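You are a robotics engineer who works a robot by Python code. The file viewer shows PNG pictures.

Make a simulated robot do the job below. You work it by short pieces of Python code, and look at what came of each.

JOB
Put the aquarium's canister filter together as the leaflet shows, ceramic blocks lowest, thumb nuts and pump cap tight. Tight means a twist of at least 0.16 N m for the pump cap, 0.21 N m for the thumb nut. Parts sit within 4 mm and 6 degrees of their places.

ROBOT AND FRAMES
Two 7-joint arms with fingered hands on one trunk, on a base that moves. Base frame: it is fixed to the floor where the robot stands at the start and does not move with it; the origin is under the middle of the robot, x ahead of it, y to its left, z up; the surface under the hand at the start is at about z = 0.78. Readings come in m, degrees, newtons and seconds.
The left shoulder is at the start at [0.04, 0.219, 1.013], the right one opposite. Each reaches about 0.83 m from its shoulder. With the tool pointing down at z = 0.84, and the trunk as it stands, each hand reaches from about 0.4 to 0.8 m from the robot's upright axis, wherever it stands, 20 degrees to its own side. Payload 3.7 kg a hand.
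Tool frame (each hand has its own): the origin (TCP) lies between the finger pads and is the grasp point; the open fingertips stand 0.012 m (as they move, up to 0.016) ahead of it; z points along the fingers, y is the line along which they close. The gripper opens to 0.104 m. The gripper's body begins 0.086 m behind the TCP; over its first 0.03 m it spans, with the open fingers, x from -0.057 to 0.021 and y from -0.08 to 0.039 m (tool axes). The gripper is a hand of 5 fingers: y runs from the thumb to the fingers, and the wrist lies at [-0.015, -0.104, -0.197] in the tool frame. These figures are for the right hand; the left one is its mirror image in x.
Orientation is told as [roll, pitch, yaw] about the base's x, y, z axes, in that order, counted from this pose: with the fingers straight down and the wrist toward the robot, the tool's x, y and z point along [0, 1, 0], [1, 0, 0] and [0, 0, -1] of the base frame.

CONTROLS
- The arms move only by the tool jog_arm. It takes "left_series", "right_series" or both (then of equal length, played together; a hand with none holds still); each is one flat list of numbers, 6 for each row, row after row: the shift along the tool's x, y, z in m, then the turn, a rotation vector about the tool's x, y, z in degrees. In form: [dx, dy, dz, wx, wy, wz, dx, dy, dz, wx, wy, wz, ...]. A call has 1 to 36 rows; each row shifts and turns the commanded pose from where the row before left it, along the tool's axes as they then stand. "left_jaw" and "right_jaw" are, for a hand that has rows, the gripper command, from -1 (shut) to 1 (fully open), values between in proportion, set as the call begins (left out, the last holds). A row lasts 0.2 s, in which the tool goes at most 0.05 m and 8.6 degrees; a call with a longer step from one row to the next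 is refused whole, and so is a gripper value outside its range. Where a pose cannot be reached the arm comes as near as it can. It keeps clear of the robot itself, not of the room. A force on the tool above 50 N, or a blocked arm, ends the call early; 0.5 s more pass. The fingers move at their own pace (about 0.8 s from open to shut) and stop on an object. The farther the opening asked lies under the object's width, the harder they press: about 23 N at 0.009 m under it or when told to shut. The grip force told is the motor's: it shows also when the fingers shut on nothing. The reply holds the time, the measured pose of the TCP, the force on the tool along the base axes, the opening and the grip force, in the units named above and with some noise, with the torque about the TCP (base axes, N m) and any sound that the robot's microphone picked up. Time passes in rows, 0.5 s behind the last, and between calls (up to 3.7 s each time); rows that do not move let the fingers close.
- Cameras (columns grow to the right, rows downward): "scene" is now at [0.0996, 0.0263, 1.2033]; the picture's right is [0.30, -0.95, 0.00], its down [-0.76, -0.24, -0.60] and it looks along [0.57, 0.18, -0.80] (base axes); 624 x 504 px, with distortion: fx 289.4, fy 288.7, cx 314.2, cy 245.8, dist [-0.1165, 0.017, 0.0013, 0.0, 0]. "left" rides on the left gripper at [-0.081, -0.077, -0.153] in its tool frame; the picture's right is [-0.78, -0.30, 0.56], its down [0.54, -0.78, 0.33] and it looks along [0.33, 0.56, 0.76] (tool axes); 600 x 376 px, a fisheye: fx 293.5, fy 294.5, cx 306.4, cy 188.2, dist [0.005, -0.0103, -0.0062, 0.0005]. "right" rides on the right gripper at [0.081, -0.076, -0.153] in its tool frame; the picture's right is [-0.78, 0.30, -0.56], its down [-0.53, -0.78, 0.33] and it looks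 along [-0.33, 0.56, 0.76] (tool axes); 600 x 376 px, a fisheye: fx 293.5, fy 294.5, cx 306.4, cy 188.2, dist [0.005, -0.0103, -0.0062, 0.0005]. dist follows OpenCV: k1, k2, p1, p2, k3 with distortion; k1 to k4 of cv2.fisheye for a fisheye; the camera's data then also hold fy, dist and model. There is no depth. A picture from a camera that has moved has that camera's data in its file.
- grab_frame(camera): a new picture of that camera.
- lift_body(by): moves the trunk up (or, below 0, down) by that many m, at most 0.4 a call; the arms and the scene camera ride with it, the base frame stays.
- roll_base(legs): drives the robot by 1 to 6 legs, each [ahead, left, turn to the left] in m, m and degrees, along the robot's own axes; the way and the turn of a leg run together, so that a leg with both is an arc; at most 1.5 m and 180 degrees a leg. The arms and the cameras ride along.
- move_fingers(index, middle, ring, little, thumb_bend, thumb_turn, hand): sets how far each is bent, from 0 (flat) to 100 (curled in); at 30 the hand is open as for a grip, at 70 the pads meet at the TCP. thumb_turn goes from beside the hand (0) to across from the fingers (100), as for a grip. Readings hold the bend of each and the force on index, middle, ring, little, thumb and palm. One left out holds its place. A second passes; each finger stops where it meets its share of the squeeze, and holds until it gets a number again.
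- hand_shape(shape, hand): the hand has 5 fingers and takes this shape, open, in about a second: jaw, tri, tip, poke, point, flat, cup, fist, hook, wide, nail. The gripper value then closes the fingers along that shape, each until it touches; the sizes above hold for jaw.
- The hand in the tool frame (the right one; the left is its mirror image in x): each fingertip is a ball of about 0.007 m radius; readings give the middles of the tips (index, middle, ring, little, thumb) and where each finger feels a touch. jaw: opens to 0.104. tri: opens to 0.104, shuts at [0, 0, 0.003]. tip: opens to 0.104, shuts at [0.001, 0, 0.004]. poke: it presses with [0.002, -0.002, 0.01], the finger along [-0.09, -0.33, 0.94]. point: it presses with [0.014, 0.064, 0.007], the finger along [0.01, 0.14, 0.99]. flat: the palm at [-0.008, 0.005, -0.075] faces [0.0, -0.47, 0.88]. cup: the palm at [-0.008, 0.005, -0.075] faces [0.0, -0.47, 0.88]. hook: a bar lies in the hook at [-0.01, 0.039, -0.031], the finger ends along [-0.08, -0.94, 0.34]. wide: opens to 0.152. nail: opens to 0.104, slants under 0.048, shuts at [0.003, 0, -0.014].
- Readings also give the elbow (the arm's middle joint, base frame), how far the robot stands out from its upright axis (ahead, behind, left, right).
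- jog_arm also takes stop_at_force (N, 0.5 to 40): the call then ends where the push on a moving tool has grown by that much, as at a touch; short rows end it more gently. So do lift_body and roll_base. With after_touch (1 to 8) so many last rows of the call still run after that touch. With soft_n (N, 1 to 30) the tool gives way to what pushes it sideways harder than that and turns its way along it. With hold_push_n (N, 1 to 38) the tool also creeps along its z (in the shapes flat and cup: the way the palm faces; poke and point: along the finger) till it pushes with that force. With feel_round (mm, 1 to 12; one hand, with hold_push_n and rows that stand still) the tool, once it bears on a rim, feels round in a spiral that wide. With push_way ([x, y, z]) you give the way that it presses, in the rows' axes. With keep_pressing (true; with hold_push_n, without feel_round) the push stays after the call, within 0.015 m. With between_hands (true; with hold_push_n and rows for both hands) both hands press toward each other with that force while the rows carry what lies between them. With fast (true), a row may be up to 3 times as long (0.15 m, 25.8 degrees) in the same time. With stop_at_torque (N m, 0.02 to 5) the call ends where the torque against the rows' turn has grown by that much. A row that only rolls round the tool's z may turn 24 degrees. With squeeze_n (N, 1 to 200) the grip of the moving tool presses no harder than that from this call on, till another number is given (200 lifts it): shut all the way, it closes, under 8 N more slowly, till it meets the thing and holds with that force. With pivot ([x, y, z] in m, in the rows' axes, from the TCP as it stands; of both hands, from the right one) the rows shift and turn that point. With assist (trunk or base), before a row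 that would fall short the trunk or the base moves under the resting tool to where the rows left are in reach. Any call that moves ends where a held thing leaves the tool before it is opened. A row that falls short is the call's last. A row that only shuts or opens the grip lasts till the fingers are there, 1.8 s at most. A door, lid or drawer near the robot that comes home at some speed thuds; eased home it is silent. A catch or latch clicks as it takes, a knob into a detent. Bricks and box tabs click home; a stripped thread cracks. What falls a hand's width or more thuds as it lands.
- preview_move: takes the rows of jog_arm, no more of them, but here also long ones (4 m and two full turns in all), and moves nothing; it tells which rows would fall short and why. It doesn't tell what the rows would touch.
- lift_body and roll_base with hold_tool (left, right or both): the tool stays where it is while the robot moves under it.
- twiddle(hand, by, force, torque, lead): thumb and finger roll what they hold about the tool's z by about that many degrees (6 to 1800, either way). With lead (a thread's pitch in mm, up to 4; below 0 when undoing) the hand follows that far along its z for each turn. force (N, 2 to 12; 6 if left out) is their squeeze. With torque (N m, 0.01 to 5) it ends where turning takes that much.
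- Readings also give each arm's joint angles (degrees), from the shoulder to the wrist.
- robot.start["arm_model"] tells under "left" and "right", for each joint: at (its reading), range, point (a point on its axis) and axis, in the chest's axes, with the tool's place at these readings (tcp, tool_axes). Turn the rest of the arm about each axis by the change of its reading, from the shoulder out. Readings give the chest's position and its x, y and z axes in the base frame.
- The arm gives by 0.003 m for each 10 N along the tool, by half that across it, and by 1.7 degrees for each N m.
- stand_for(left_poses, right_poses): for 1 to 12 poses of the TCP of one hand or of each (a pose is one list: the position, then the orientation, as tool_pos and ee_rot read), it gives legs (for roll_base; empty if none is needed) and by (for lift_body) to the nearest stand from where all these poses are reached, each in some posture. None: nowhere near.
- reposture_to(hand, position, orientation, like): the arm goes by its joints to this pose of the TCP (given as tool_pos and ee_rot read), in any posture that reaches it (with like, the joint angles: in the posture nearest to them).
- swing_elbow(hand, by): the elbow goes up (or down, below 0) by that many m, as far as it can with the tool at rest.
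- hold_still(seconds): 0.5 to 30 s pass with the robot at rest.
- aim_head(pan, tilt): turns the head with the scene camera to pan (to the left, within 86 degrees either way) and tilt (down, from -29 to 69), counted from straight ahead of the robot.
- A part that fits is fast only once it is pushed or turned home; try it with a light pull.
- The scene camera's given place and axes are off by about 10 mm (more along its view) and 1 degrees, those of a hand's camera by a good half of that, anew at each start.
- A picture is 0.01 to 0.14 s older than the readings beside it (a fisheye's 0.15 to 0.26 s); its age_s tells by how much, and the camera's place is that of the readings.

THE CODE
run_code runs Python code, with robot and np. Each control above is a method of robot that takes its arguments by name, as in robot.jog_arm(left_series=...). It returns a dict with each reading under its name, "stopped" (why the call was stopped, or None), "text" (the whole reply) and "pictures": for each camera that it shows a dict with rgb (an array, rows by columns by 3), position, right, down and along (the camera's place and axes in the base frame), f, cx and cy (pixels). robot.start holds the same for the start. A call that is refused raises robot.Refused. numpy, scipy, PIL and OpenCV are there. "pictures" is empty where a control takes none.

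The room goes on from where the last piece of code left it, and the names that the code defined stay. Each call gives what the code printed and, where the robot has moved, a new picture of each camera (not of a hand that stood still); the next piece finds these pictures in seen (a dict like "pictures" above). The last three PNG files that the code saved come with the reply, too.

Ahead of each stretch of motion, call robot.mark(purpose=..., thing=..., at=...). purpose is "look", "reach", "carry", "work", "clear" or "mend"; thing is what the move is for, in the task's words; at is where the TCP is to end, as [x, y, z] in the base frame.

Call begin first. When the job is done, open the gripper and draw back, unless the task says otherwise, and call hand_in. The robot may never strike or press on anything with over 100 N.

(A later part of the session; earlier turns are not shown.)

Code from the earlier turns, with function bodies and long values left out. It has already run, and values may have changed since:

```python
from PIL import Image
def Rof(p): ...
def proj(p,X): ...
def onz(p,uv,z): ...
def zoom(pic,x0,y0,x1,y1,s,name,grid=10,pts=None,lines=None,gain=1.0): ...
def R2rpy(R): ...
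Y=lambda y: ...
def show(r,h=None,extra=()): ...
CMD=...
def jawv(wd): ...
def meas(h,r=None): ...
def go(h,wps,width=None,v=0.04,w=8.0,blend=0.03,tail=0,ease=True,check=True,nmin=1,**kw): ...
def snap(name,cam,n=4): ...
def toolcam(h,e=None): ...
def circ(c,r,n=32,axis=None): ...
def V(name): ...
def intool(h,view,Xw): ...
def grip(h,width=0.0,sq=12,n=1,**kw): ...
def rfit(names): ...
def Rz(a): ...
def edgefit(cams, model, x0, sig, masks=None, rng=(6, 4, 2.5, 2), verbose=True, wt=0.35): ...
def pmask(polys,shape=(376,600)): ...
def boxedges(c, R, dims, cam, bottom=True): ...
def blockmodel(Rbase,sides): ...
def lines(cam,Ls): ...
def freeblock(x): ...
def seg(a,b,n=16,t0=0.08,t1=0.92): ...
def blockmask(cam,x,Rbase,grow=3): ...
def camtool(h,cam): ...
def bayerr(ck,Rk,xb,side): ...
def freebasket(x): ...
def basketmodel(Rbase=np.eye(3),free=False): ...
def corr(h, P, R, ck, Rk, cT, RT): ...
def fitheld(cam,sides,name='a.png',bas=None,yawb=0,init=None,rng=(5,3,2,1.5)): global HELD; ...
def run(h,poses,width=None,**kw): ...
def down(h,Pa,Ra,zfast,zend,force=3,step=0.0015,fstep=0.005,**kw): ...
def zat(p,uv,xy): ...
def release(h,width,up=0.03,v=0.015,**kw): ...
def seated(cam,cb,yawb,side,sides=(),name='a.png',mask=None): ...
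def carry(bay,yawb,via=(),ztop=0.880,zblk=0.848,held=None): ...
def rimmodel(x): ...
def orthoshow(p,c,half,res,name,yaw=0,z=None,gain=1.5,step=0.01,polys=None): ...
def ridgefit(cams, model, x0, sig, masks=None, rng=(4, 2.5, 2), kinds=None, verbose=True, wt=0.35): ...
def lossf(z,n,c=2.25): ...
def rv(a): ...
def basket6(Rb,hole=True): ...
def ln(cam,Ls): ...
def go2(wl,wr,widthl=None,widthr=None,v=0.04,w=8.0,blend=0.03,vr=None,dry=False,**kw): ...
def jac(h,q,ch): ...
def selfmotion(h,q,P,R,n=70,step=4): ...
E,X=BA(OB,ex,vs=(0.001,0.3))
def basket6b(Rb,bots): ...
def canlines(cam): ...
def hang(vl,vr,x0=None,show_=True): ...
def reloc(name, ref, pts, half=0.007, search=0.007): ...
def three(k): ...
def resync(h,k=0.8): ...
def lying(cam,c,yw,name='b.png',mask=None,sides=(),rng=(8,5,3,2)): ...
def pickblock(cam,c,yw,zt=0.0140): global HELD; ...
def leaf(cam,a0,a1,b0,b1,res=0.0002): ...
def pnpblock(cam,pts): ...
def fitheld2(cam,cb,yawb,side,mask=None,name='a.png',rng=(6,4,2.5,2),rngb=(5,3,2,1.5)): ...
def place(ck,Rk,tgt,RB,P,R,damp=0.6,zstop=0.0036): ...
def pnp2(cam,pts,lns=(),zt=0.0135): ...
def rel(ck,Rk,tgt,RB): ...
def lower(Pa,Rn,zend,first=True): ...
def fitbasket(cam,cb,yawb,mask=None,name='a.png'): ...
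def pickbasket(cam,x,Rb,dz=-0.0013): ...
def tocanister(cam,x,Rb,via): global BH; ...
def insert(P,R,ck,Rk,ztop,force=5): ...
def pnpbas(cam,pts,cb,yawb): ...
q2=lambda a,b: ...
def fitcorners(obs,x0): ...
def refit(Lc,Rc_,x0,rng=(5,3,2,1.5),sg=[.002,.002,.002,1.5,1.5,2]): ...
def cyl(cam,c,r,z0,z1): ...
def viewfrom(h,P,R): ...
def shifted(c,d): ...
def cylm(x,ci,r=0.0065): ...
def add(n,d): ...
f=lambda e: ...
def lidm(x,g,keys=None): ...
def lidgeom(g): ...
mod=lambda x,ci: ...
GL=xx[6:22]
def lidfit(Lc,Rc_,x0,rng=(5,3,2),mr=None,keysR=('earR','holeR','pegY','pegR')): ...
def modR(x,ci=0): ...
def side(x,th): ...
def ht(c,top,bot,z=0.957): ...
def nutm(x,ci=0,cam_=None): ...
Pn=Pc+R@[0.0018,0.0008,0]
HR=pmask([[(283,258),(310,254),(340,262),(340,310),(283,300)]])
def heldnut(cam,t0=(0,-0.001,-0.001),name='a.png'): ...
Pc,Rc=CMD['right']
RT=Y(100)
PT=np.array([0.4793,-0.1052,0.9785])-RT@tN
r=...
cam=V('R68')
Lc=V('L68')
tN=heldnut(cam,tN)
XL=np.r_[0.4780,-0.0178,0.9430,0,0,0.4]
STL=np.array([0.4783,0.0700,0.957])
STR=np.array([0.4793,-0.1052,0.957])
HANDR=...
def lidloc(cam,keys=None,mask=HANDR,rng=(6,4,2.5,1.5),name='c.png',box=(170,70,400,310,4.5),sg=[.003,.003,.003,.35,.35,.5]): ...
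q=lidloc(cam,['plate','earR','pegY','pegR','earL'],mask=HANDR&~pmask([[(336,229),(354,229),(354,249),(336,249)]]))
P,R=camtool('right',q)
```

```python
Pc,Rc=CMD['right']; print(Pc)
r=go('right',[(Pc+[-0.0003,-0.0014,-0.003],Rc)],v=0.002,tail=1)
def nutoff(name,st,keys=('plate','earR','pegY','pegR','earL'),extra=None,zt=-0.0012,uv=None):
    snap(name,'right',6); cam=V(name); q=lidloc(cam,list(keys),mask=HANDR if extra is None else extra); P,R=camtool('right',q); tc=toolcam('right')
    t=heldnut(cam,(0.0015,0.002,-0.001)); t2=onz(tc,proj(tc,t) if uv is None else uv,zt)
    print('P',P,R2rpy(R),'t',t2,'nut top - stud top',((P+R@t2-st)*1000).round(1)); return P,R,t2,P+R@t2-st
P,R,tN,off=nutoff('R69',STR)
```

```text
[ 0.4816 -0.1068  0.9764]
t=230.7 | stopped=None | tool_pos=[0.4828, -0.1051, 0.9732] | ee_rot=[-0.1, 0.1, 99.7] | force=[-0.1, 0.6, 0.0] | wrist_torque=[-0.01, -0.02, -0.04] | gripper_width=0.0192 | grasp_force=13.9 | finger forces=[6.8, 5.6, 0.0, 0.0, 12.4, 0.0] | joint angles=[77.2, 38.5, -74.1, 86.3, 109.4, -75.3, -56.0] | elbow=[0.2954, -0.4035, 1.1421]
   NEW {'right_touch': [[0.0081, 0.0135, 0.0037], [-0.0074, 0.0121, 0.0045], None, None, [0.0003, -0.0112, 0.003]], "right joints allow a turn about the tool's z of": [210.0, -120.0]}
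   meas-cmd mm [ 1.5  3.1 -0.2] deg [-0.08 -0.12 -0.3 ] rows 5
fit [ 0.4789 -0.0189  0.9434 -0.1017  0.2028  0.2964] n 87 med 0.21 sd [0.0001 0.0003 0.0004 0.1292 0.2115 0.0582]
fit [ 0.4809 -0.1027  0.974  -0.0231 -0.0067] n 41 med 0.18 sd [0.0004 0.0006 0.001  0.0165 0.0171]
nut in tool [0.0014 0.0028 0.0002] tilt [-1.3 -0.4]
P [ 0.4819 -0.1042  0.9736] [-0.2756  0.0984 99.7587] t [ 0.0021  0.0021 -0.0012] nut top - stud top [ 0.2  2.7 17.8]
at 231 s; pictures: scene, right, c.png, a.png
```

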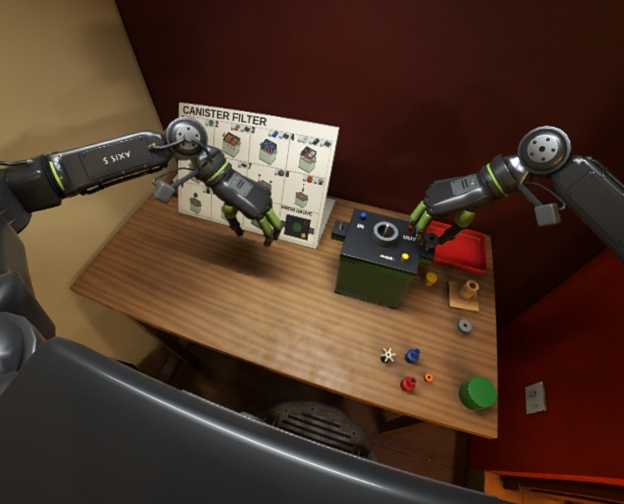

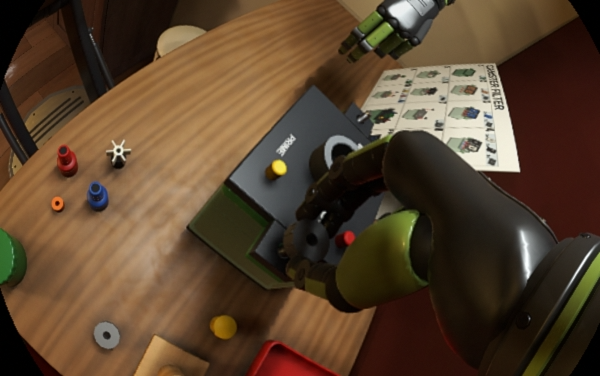

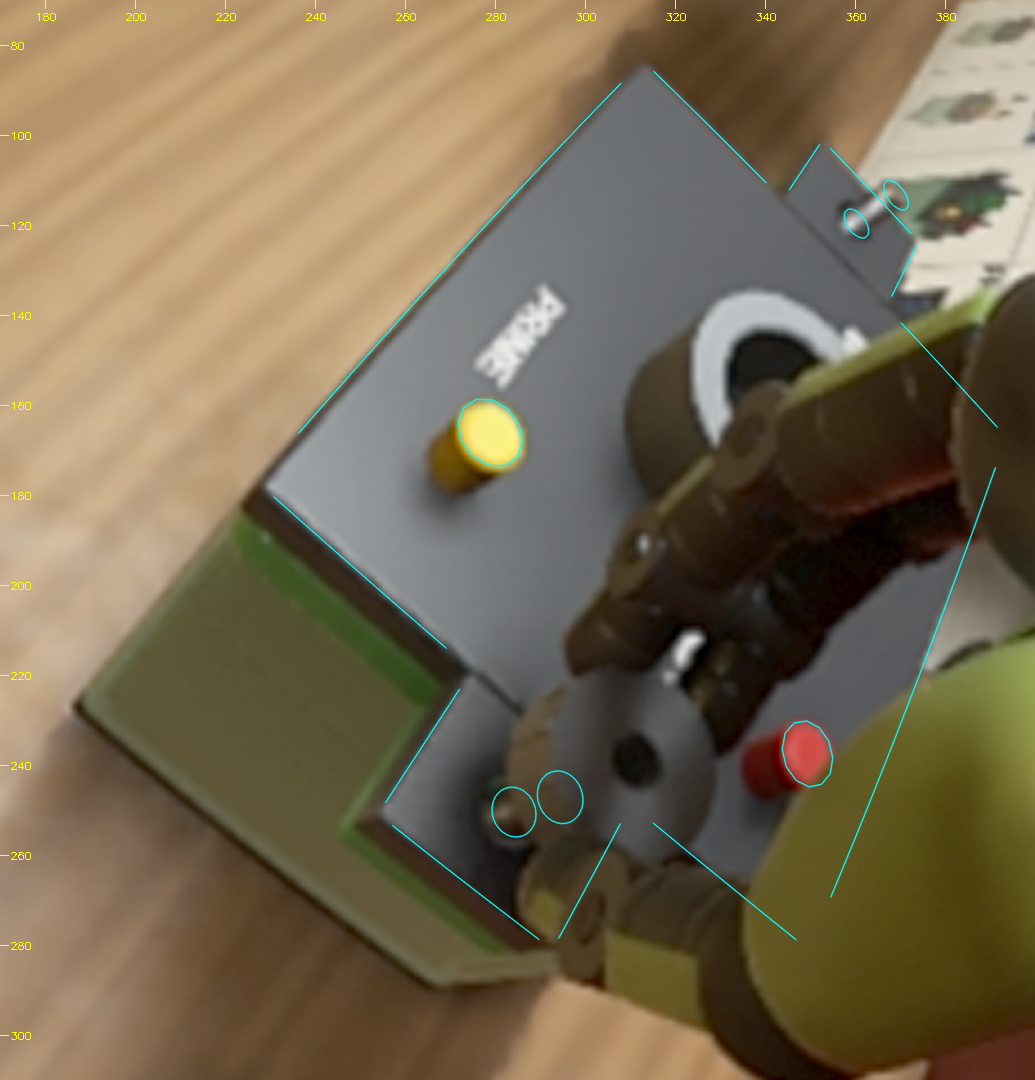

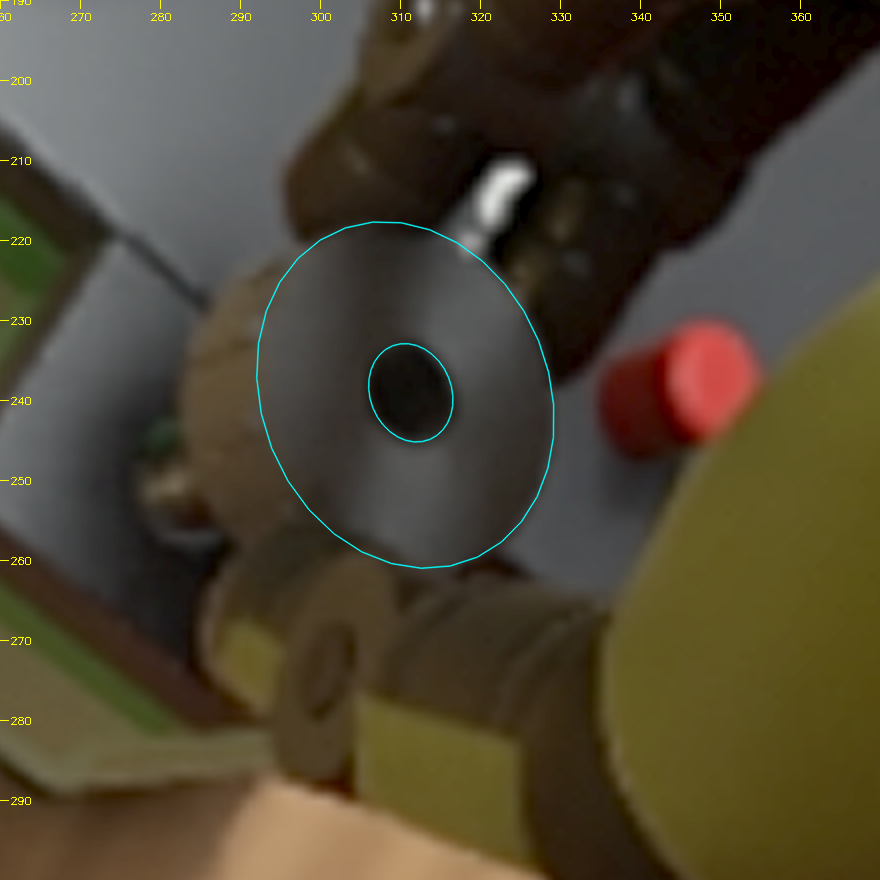

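```python
Pc,Rc=CMD['right']; Pa=Pc+[-0.0003,-0.0027,0]
poses=[(Pa+[0,0,-d],Rc) for d in(0,0.0005,0.001,0.002,0.003,0.004,0.005,0.006,0.007,0.0085,0.010,0.0115,0.013,0.0145,0.016,0.0175,0.019)]
r=run('right',poses,stop_at_force=2.5)
if r['stopped']: CMD['right']=(np.r_[Pa[:2],r['right_tool_pos'][2]],Rc)
P,R,tN,off=nutoff('R70',STR); snap('L70','left',8); zoom(V('L70'),160,5,230,75,14,'b.png',10,gain=1.6)
```

```text
t=233.6 | stopped=stopped in row 12 (right hand): the force on the tool changed by as much as was asked; the commanded pose now lies on the row's line, as far along as the tool got | tool_pos=[0.4823, -0.1069, 0.9652] | ee_rot=[0.0, 0.0, 99.7] | force=[-0.4, 2.4, -3.6] | wrist_torque=[0.03, 0.0, 0.0] | gripper_width=0.0193 | grasp_force=14.0 | finger forces=[8.1, 7.1, 0.0, 0.0, 11.8, 0.0] | joint angles=[76.0, 38.8, -74.1, 86.3, 108.9, -74.6, -56.9] | elbow=[0.2926, -0.4007, 1.1371]
   NEW {'right_touch': [[0.0071, 0.0137, 0.0036], [-0.007, 0.0134, 0.0038], None, None, [-0.0003, -0.0121, 0.0032]], "right joints allow a turn about the tool's z of": [210.0, -120.0], 'stopped in row 12 (right hand)': "the force on the tool changed by as much as was asked; the commanded pose now lies on the row's line, as far along as the tool got"}
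   meas-end mm [ 1.3  4.  10.8] deg [ 0.   0.  -0.3] rows 17
fit [ 0.4793 -0.0194  0.9436 -0.0513  0.3356  0.3368] n 85 med 0.17 sd [0.0001 0.0003 0.0003 0.1136 0.2029 0.0565]
fit [ 0.4816 -0.1057  0.9641 -0.0028 -0.0065] n 42 med 0.18 sd [0.0005 0.0007 0.0011 0.017  0.0158]
nut in tool [ 0.0013  0.0027 -0.0006] tilt [-0.2 -0.4]
P [ 0.4821 -0.1065  0.9628] [-0.2614  0.1264 99.7283] t [ 0.0016  0.0024 -0.0012] nut top - stud top [0.8 0.8 7. ]
at 234 s; pictures: scene, right, c.png, a.png, b.png
```

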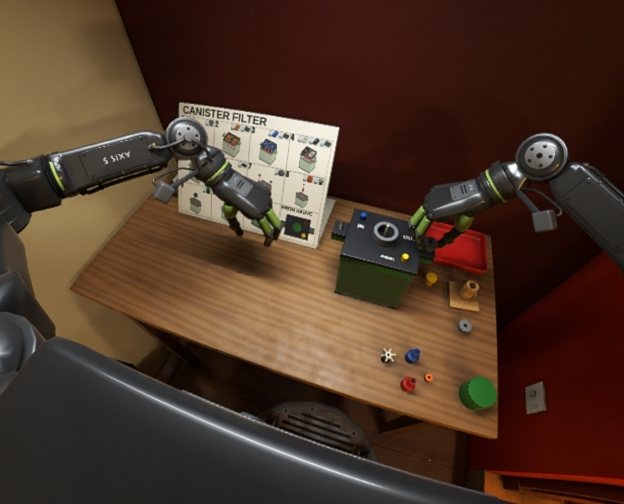

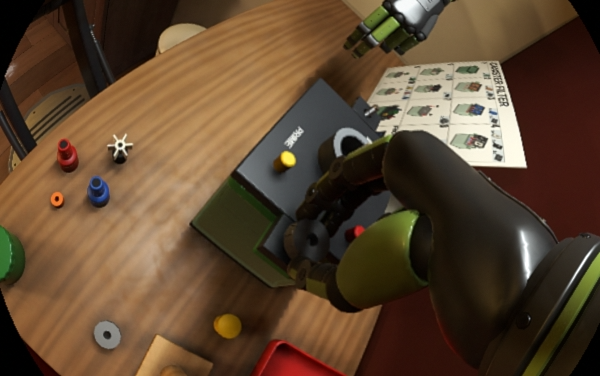

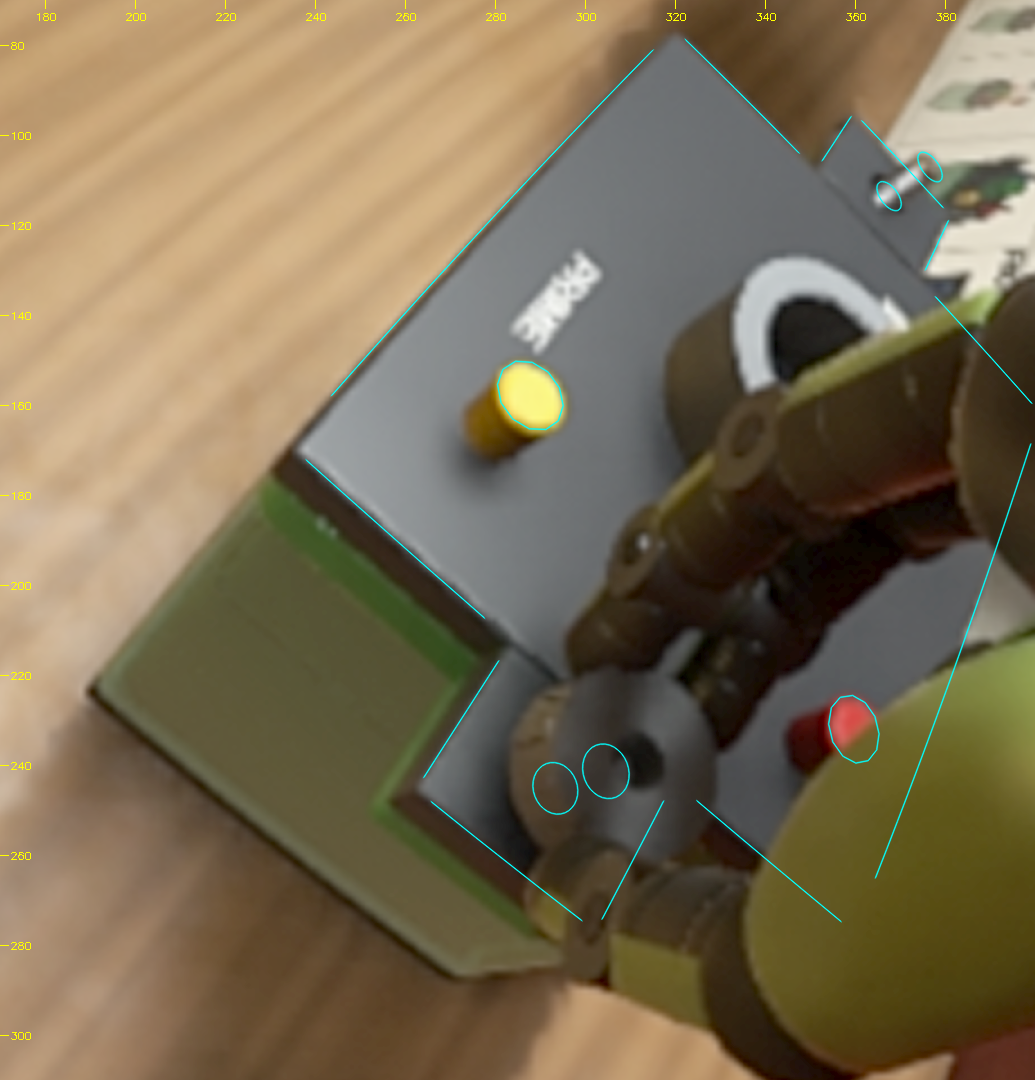

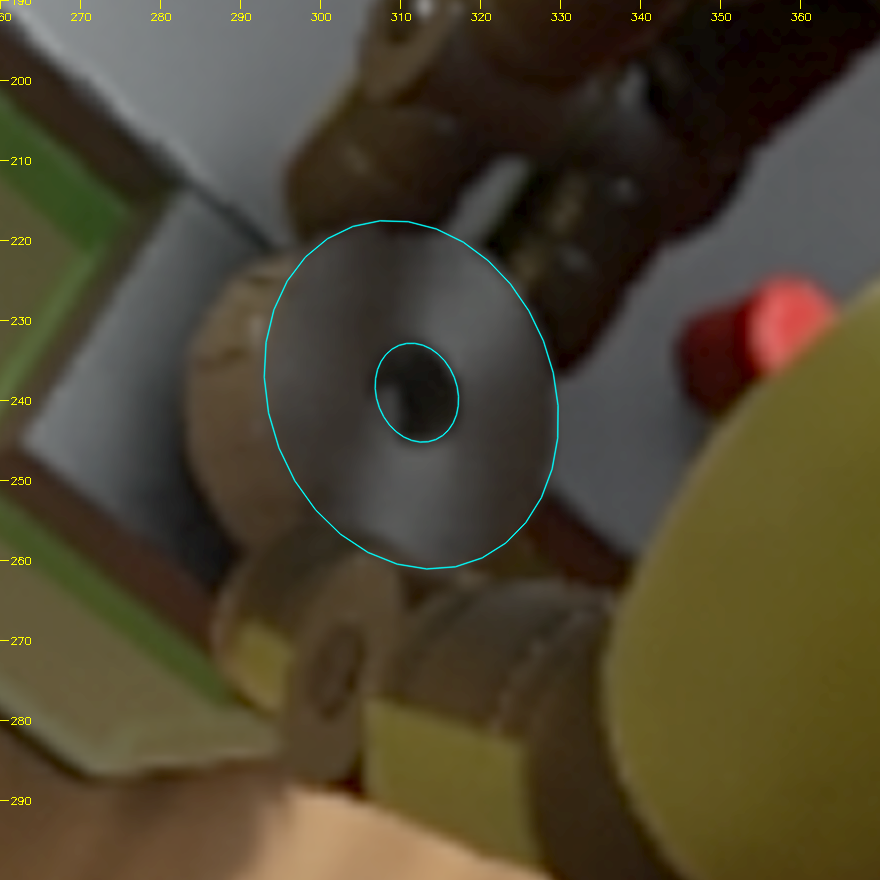

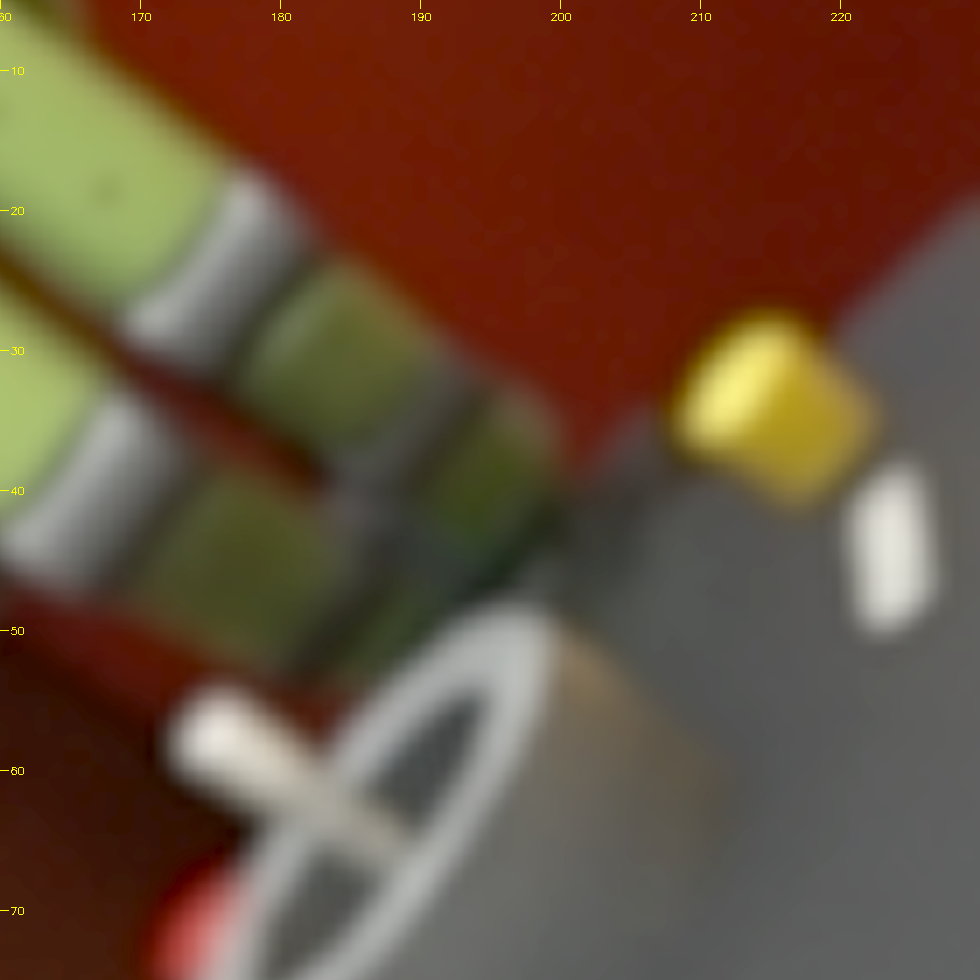

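```python
robot.mark(purpose='work',thing='thumb nut',at=[0.479,-0.105,0.957])
rows=[]
for a in [4,8,9,9,9,9,9,9,9,8,7,4]: rows+=[0,0,0,0,0,a]
print(robot.preview_move(right_series=rows)['text'][:200])
r=robot.jog_arm(right_series=[float(v) for v in rows],pivot=[0.0016,0.0024,0.0],soft_n=2.5,hold_push_n=1.5,stop_at_torque=0.15); show(r,'right'); print(r['text'][:600])
CMD['right']=meas('right',r)
P,R,tN,off=nutoff('R71',STR,keys=('plate','earR','pegY','pegR','ring','pegB'))
```

```text
every row is in reach
right fingertips at the last pose, as now bent (base frame): [[0.498, -0.099, 0.962], [0.5, -0.117, 0.962], [0.48, -0.135, 1.031], [0.48, -0.147, 1.037], [0.465, -0.111, 0.963]]
t=236.3 | stopped=None | tool_pos=[0.4784, -0.1073, 0.9634] | ee_rot=[-0.1, -0.1, 5.7] | force=[2.0, 0.7, 1.1] | wrist_torque=[0.04, -0.04, 0.03] | gripper_width=0.0203 | grasp_force=14.1 | finger forces=[8.8, 7.2, 0.1, 0.0, 11.5, 0.0] | joint angles=[74.4, 40.8, -78.1, 118.7, 45.3, -84.0, 70.1] | elbow=[0.284, -0.4123, 1.1282]
   NEW {'right_touch': [[0.0073, 0.0129, 0.0043], [-0.0058, 0.0131, 0.0031], None, None, [-0.0015, -0.0125, 0.003]], "right joints allow a turn about the tool's z of": [110.0, -220.0]}
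t: 236.3
left_tool_pos: [0.4191, 0.2355, 0.9224]
left_ee_rot: [-0.3, -0.1, -90.1]
left_force: [0.0, 0.3, -0.1]
left_wrist_torque: [-0.02, 0.01, 0.01]
left_gripper_width: 0.05
left_grasp_force: 0.1
left_shape: tri
left_bend: [51.0, 51.0, 95.0, 96.0, 50.0, 100.0]
left_finger forces: [0.0, 0.1, 0.0, 0.0, 0.1, 0.1]
left_fingertips: [[-0.0085, 0.0321, 0.0037], [0.0089, 0.0318, 0.0043], [0.0249, -0.007, -0.0546], [0.0356, -0.0081, -0.0618], [0.0003, -0.0327, 0.0029]]
left_joint angles: [74.5, 65.0, -83.5, 101.7, -65.2, 63.7, 117.2]
left_elbow: [0.1886, 0.4977, 1.1553]
right_tool_pos: [0.4784, -0.107
fit [ 0.4843 -0.0187  0.9424  0.5523 -0.1554 -2.022 ] n 173 med 0.25 sd [0.0001 0.     0.0001 0.0836 0.0803 0.0625]
fit [ 0.481  -0.1055  0.9656 -0.0042 -0.0149] n 42 med 0.18 sd [0.0006 0.0005 0.0011 0.0154 0.0145]
nut in tool [ 0.002   0.0015 -0.003 ] tilt [-0.2 -0.9]
P [ 0.4773 -0.1067  0.9641] [-0.6252  0.1471  8.0767] t [ 0.0011  0.0024 -0.0012] nut top - stud top [ 0.2 -0.1  8.3]
at 236 s; pictures: scene, right, c.png, a.png
```

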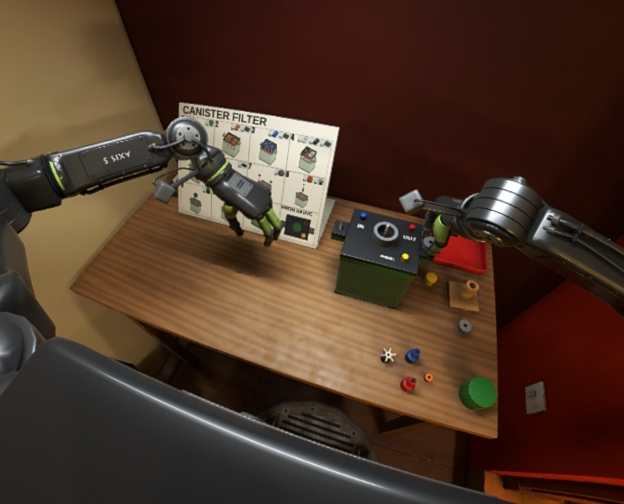

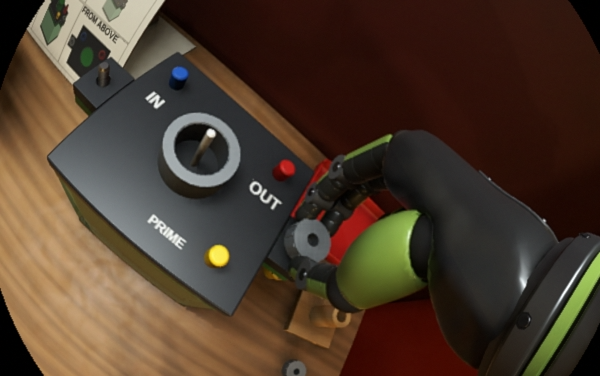

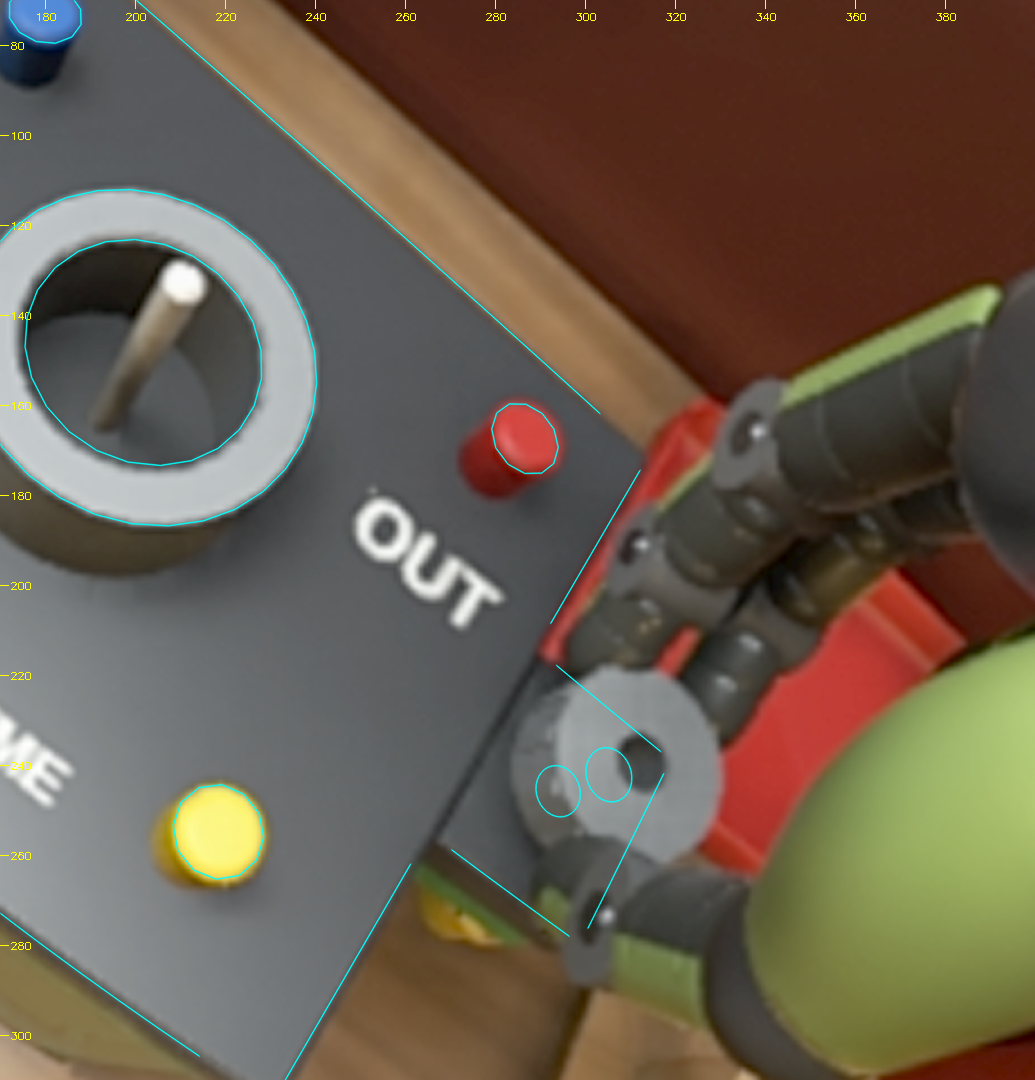

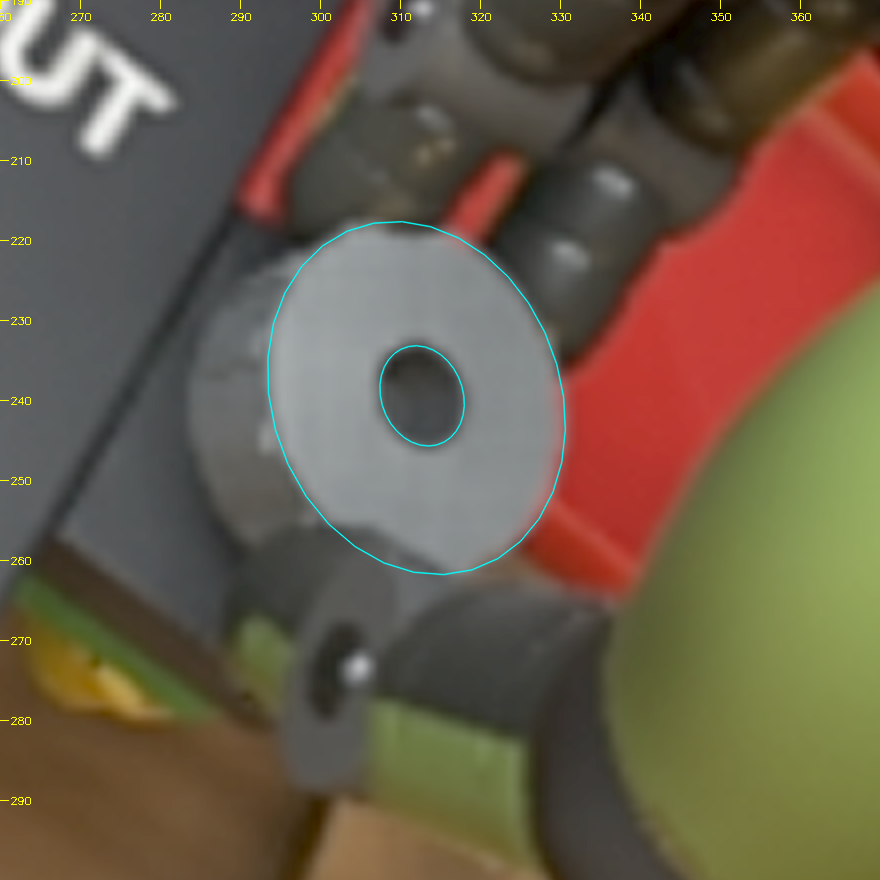

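```python
snap('L71','left',8); snap('S71','scene',8)
a=zoom(V('L70'),150,0,350,170,4.5,None,20,gain=1.6); b=zoom(V('L71'),150,0,350,170,4.5,None,20,gain=1.6); Image.fromarray(np.hstack([a,b])).save('a.png')
a=zoom(V('S65'),320,190,450,315,7,None,10,gain=1.6); b=zoom(V('S71'),320,190,450,315,7,None,10,gain=1.6); Image.fromarray(np.hstack([a,b])).save('b.png')
print(r['text'][-900:])
```

```text
04, -0.04, 0.03]
right_gripper_width: 0.0203
right_grasp_force: 14.1
right_shape: tri
right_bend: [62.0, 62.0, 100.0, 100.0, 63.0, 100.0]
right_finger forces: [8.8, 7.2, 0.1, 0.0, 11.5, 0.0]
right_fingertips: [[0.0107, 0.0167, 0.0036], [-0.0089, 0.0173, 0.0031], [-0.0253, -0.0053, -0.0649], [-0.0375, -0.0054, -0.0718], [-0.0007, -0.0169, 0.0035]]
right_touch: [[0.0073, 0.0129, 0.0043], [-0.0058, 0.0131, 0.0031], -, -, [-0.0015, -0.0125, 0.003]]
right_joint angles: [74.4, 40.8, -78.1, 118.7, 45.3, -84.0, 70.1]
right_elbow: [0.284, -0.4123, 1.1282]
right joints allow a turn about the tool's z of: [110.0, -220.0]
trunk travel left (down, up): [-0.43, 0.041]
robot x, y, heading: [0.0029, -0.0013, -0.0]
stands out: [0.537, 0.322, 0.567, 0.478]
chest position: [0.003, 0.0021, 1.1936]
chest axes: [[1.0, -0.0001, -0.0026], [0.0001, 1.0, -0.001], [0.0026, 0.001, 1.0]]
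head pan, tilt: [17.3, 53.2]
at 236 s; pictures: a.png, b.png
```

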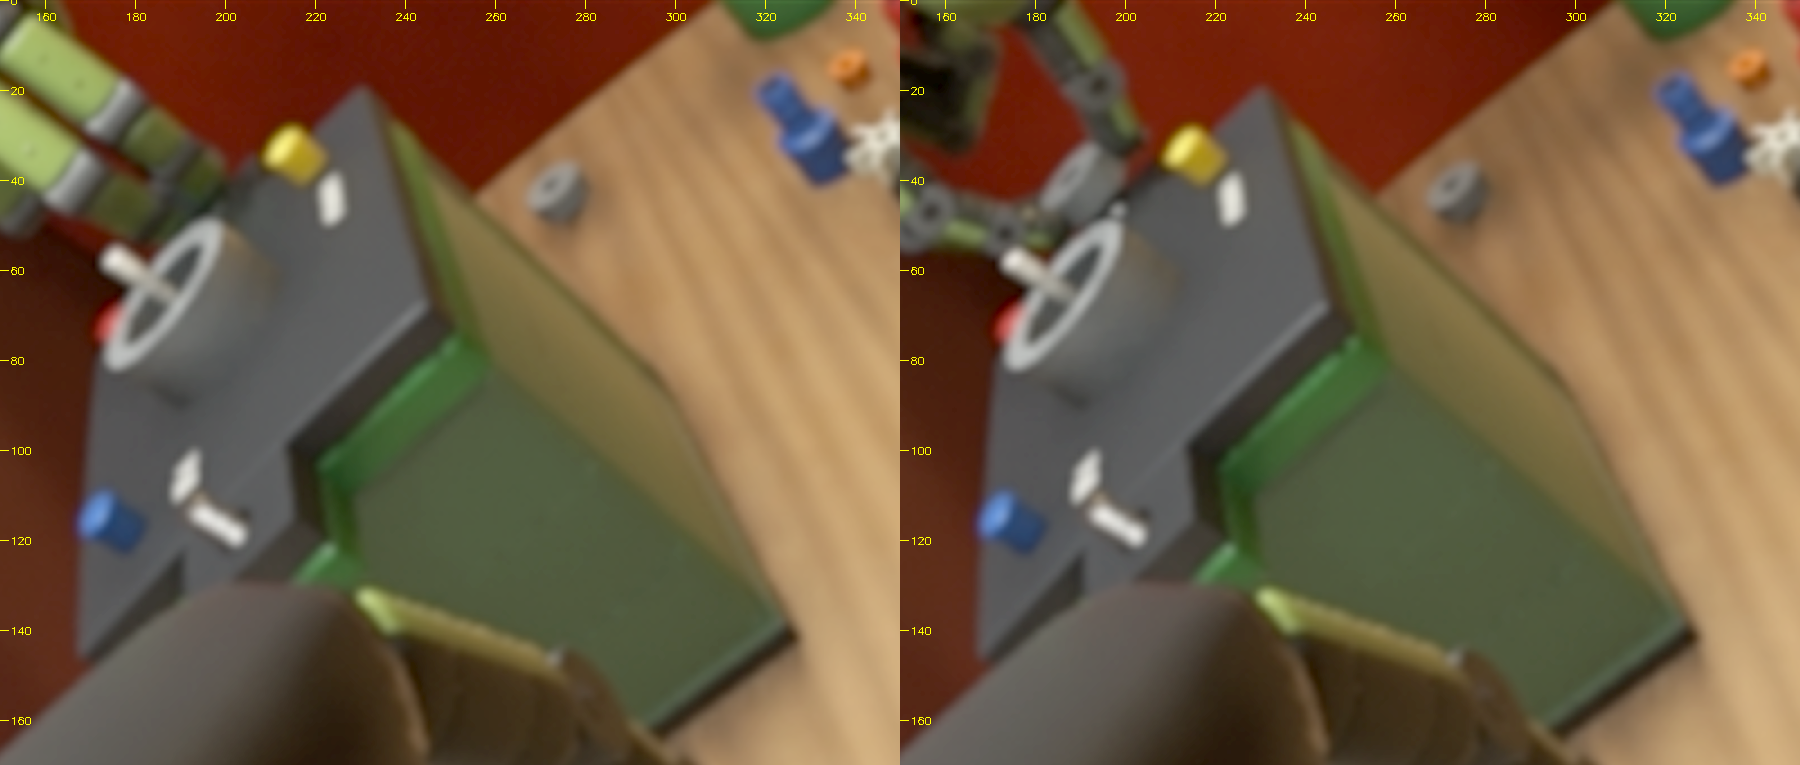

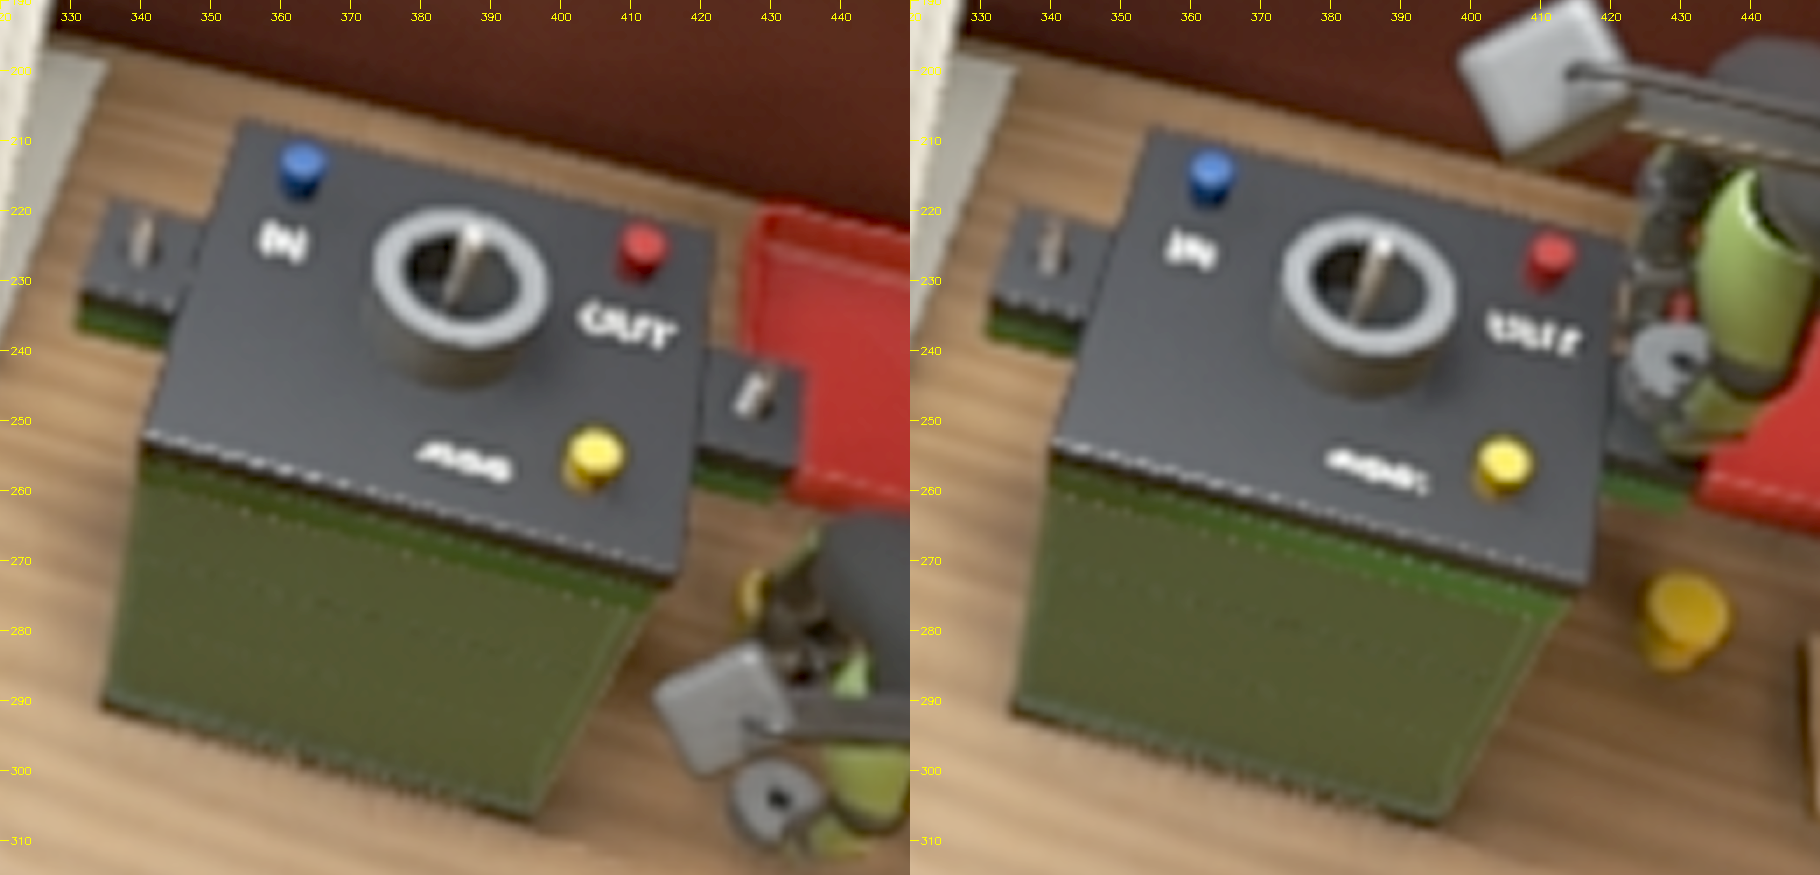

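```python
r=robot.hand_shape(shape='tip',hand='right'); show(r,'right',['right_fingertips'])
snap('R72','right',6); cam=V('R72'); q=lidloc(cam,['plate','earR','pegY','pegR','ring','pegB'],mask=pmask([[(300,200),(330,150),(392,128),(440,128),(600,200),(600,376),(260,376),(260,320),(335,280)]]),name=None)
P,R=camtool('right',q); print(P,R2rpy(R))
def nutz(q,st,z0,name='a.png'):
    m=lambda x,ci:[(circ(x[:3],0.0141,32),0),(circ(x[:3],0.004,16),0)]
    x=ridgefit(q,m,np.r_[st[:2],z0],[.0004,.0004,.004],HR,rng=(5,3,2,1.5)); zoom(q,250,180,380,310,7,name,10,gain=1.6,lines=ln(q,m(x,0))); return x
xn=nutz(q,STR,0.965); print('nut top',xn,'in tool',R.T@(xn-P))
snap('L72','left',8); zoom(V('L72'),160,5,230,75,14,'b.png',10,gain=1.6)
```

```text
t=237.2 | stopped=None | tool_pos=[0.4771, -0.1067, 0.9625] | ee_rot=[-0.2, 0.1, 5.8] | force=[0.1, -0.7, -0.2] | wrist_torque=[-0.03, 0.0, 0.03] | gripper_width=0.0923 | grasp_force=0.1 | finger forces=[0.1, 0.1, 0.0, 0.0, 0.0, 0.0] | joint angles=[74.4, 40.7, -78.2, 118.8, 45.5, -84.1, 70.0] | elbow=[0.2853, -0.4121, 1.1288] | fingertips=[[0.0009, 0.0565, 0.0019], [-0.0092, -0.0042, -0.044], [-0.025, -0.0073, -0.0589], [-0.037, -0.008, -0.0665], [0.0002, -0.0584, 0.0027]]
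fit [ 0.4774 -0.0219  0.943   0.2798 -0.2085 -3.3987] n 182 med 0.25 sd [0.0001 0.     0.0001 0.0809 0.0787 0.0594]
[ 0.4849 -0.103   0.963 ] [-0.5225  0.3655  9.7209]
fit [ 0.4793 -0.1048  0.966 ] n 31 med 0.16 sd [0.0003 0.0002 0.0005]
nut top [ 0.4793 -0.1048  0.966 ] in tool [-0.0008 -0.0058 -0.0029]
at 239 s; pictures: scene, right, a.png, b.png
```

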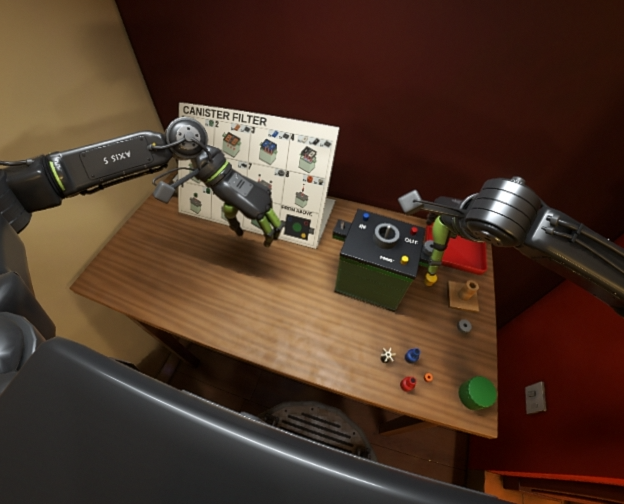

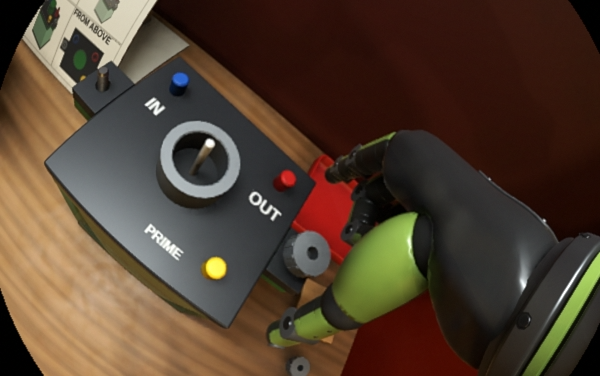

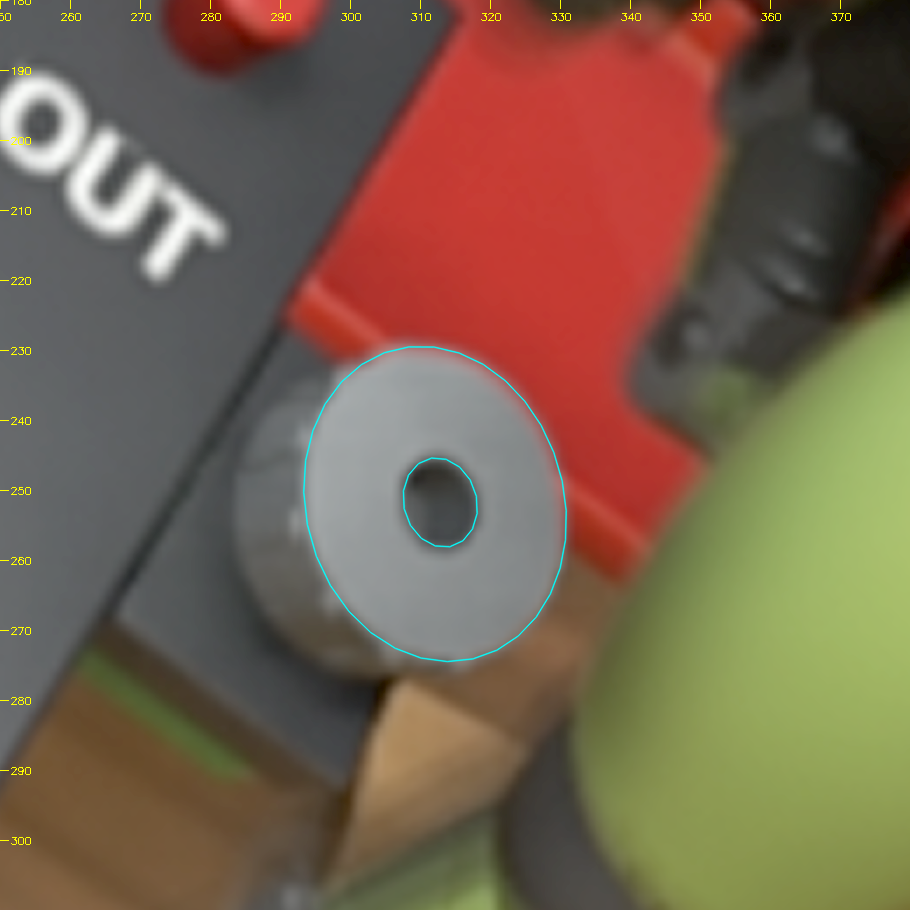

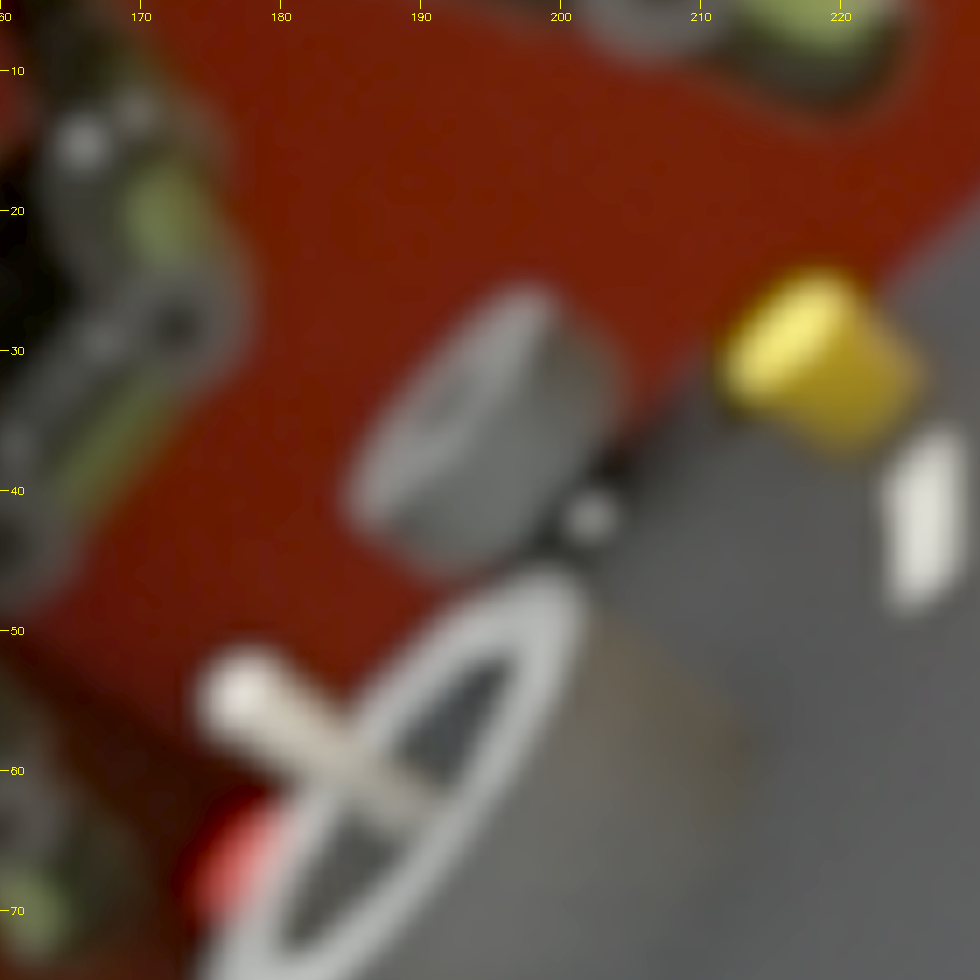

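```python
def setlid(xy,yaw):
    global XL,STL,STR
    d=Rz(yaw-XL[5]); c=np.r_[xy,XL[2]]; STL=c+d@(STL-XL[:3]); STR=c+d@(STR-XL[:3]); XL=np.r_[c,0,0,yaw]
tn=R.T@(xn-P); setlid([0.4762,-0.0213],-3.4); print(STL,STR)
robot.mark(purpose='work',thing='thumb nut',at=[0.472,-0.108,0.957])
d=tn-np.array([0.0005,0,-0.002]); CMD['right']=meas('right')
r=robot.jog_arm(right_series=[float(v) for v in np.r_[d*0.5,0,0,0,d*0.5,0,0,0,np.zeros(6)]],right_jaw=jawv(0.03)); show(r,'right',['right_fingertips'])
snap('R73','right',6); cam=V('R73'); q=lidloc(cam,['plate','earR','pegY','pegR','ring','pegB'],name=None); P,R=camtool('right',q)
xn=nutz(q,STR,0.966); print('nut top',xn,'in tool',R.T@(xn-P))
```

```text
[0.4823 0.0663 0.957 ] [ 0.4717 -0.1086  0.957 ]
t=240.3 | stopped=None | tool_pos=[0.4736, -0.1083, 0.9643] | ee_rot=[-0.2, 0.1, 5.8] | force=[0.0, 0.4, 0.0] | wrist_torque=[-0.02, -0.02, -0.02] | gripper_width=0.0366 | grasp_force=5.1 | finger forces=[0.0, 0.0, 0.0, 0.0, 0.1, 0.0] | joint angles=[74.3, 41.3, -78.0, 119.9, 45.6, -84.6, 70.4] | elbow=[0.2836, -0.4125, 1.1292] | fingertips=[[-0.0005, 0.025, 0.0044], [-0.0087, -0.004, -0.0471], [-0.0257, -0.0073, -0.0549], [-0.0357, -0.008, -0.0616], [0.0001, -0.0268, 0.0033]]
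   NEW {"right joints allow a turn about the tool's z of": [110.0, -220.0]}
fit [ 0.4774 -0.0212  0.9419  0.3243 -0.0925 -3.3205] n 167 med 0.29 sd [0.0001 0.     0.0001 0.0967 0.0803 0.0747]
fit [ 0.4713 -0.1082  0.9664] n 40 med 0.18 sd [0.0003 0.0002 0.0004]
nut top [ 0.4713 -0.1082  0.9664] in tool [ 0.0005 -0.0013 -0.0013]
at 240 s; pictures: scene, right, a.png
```

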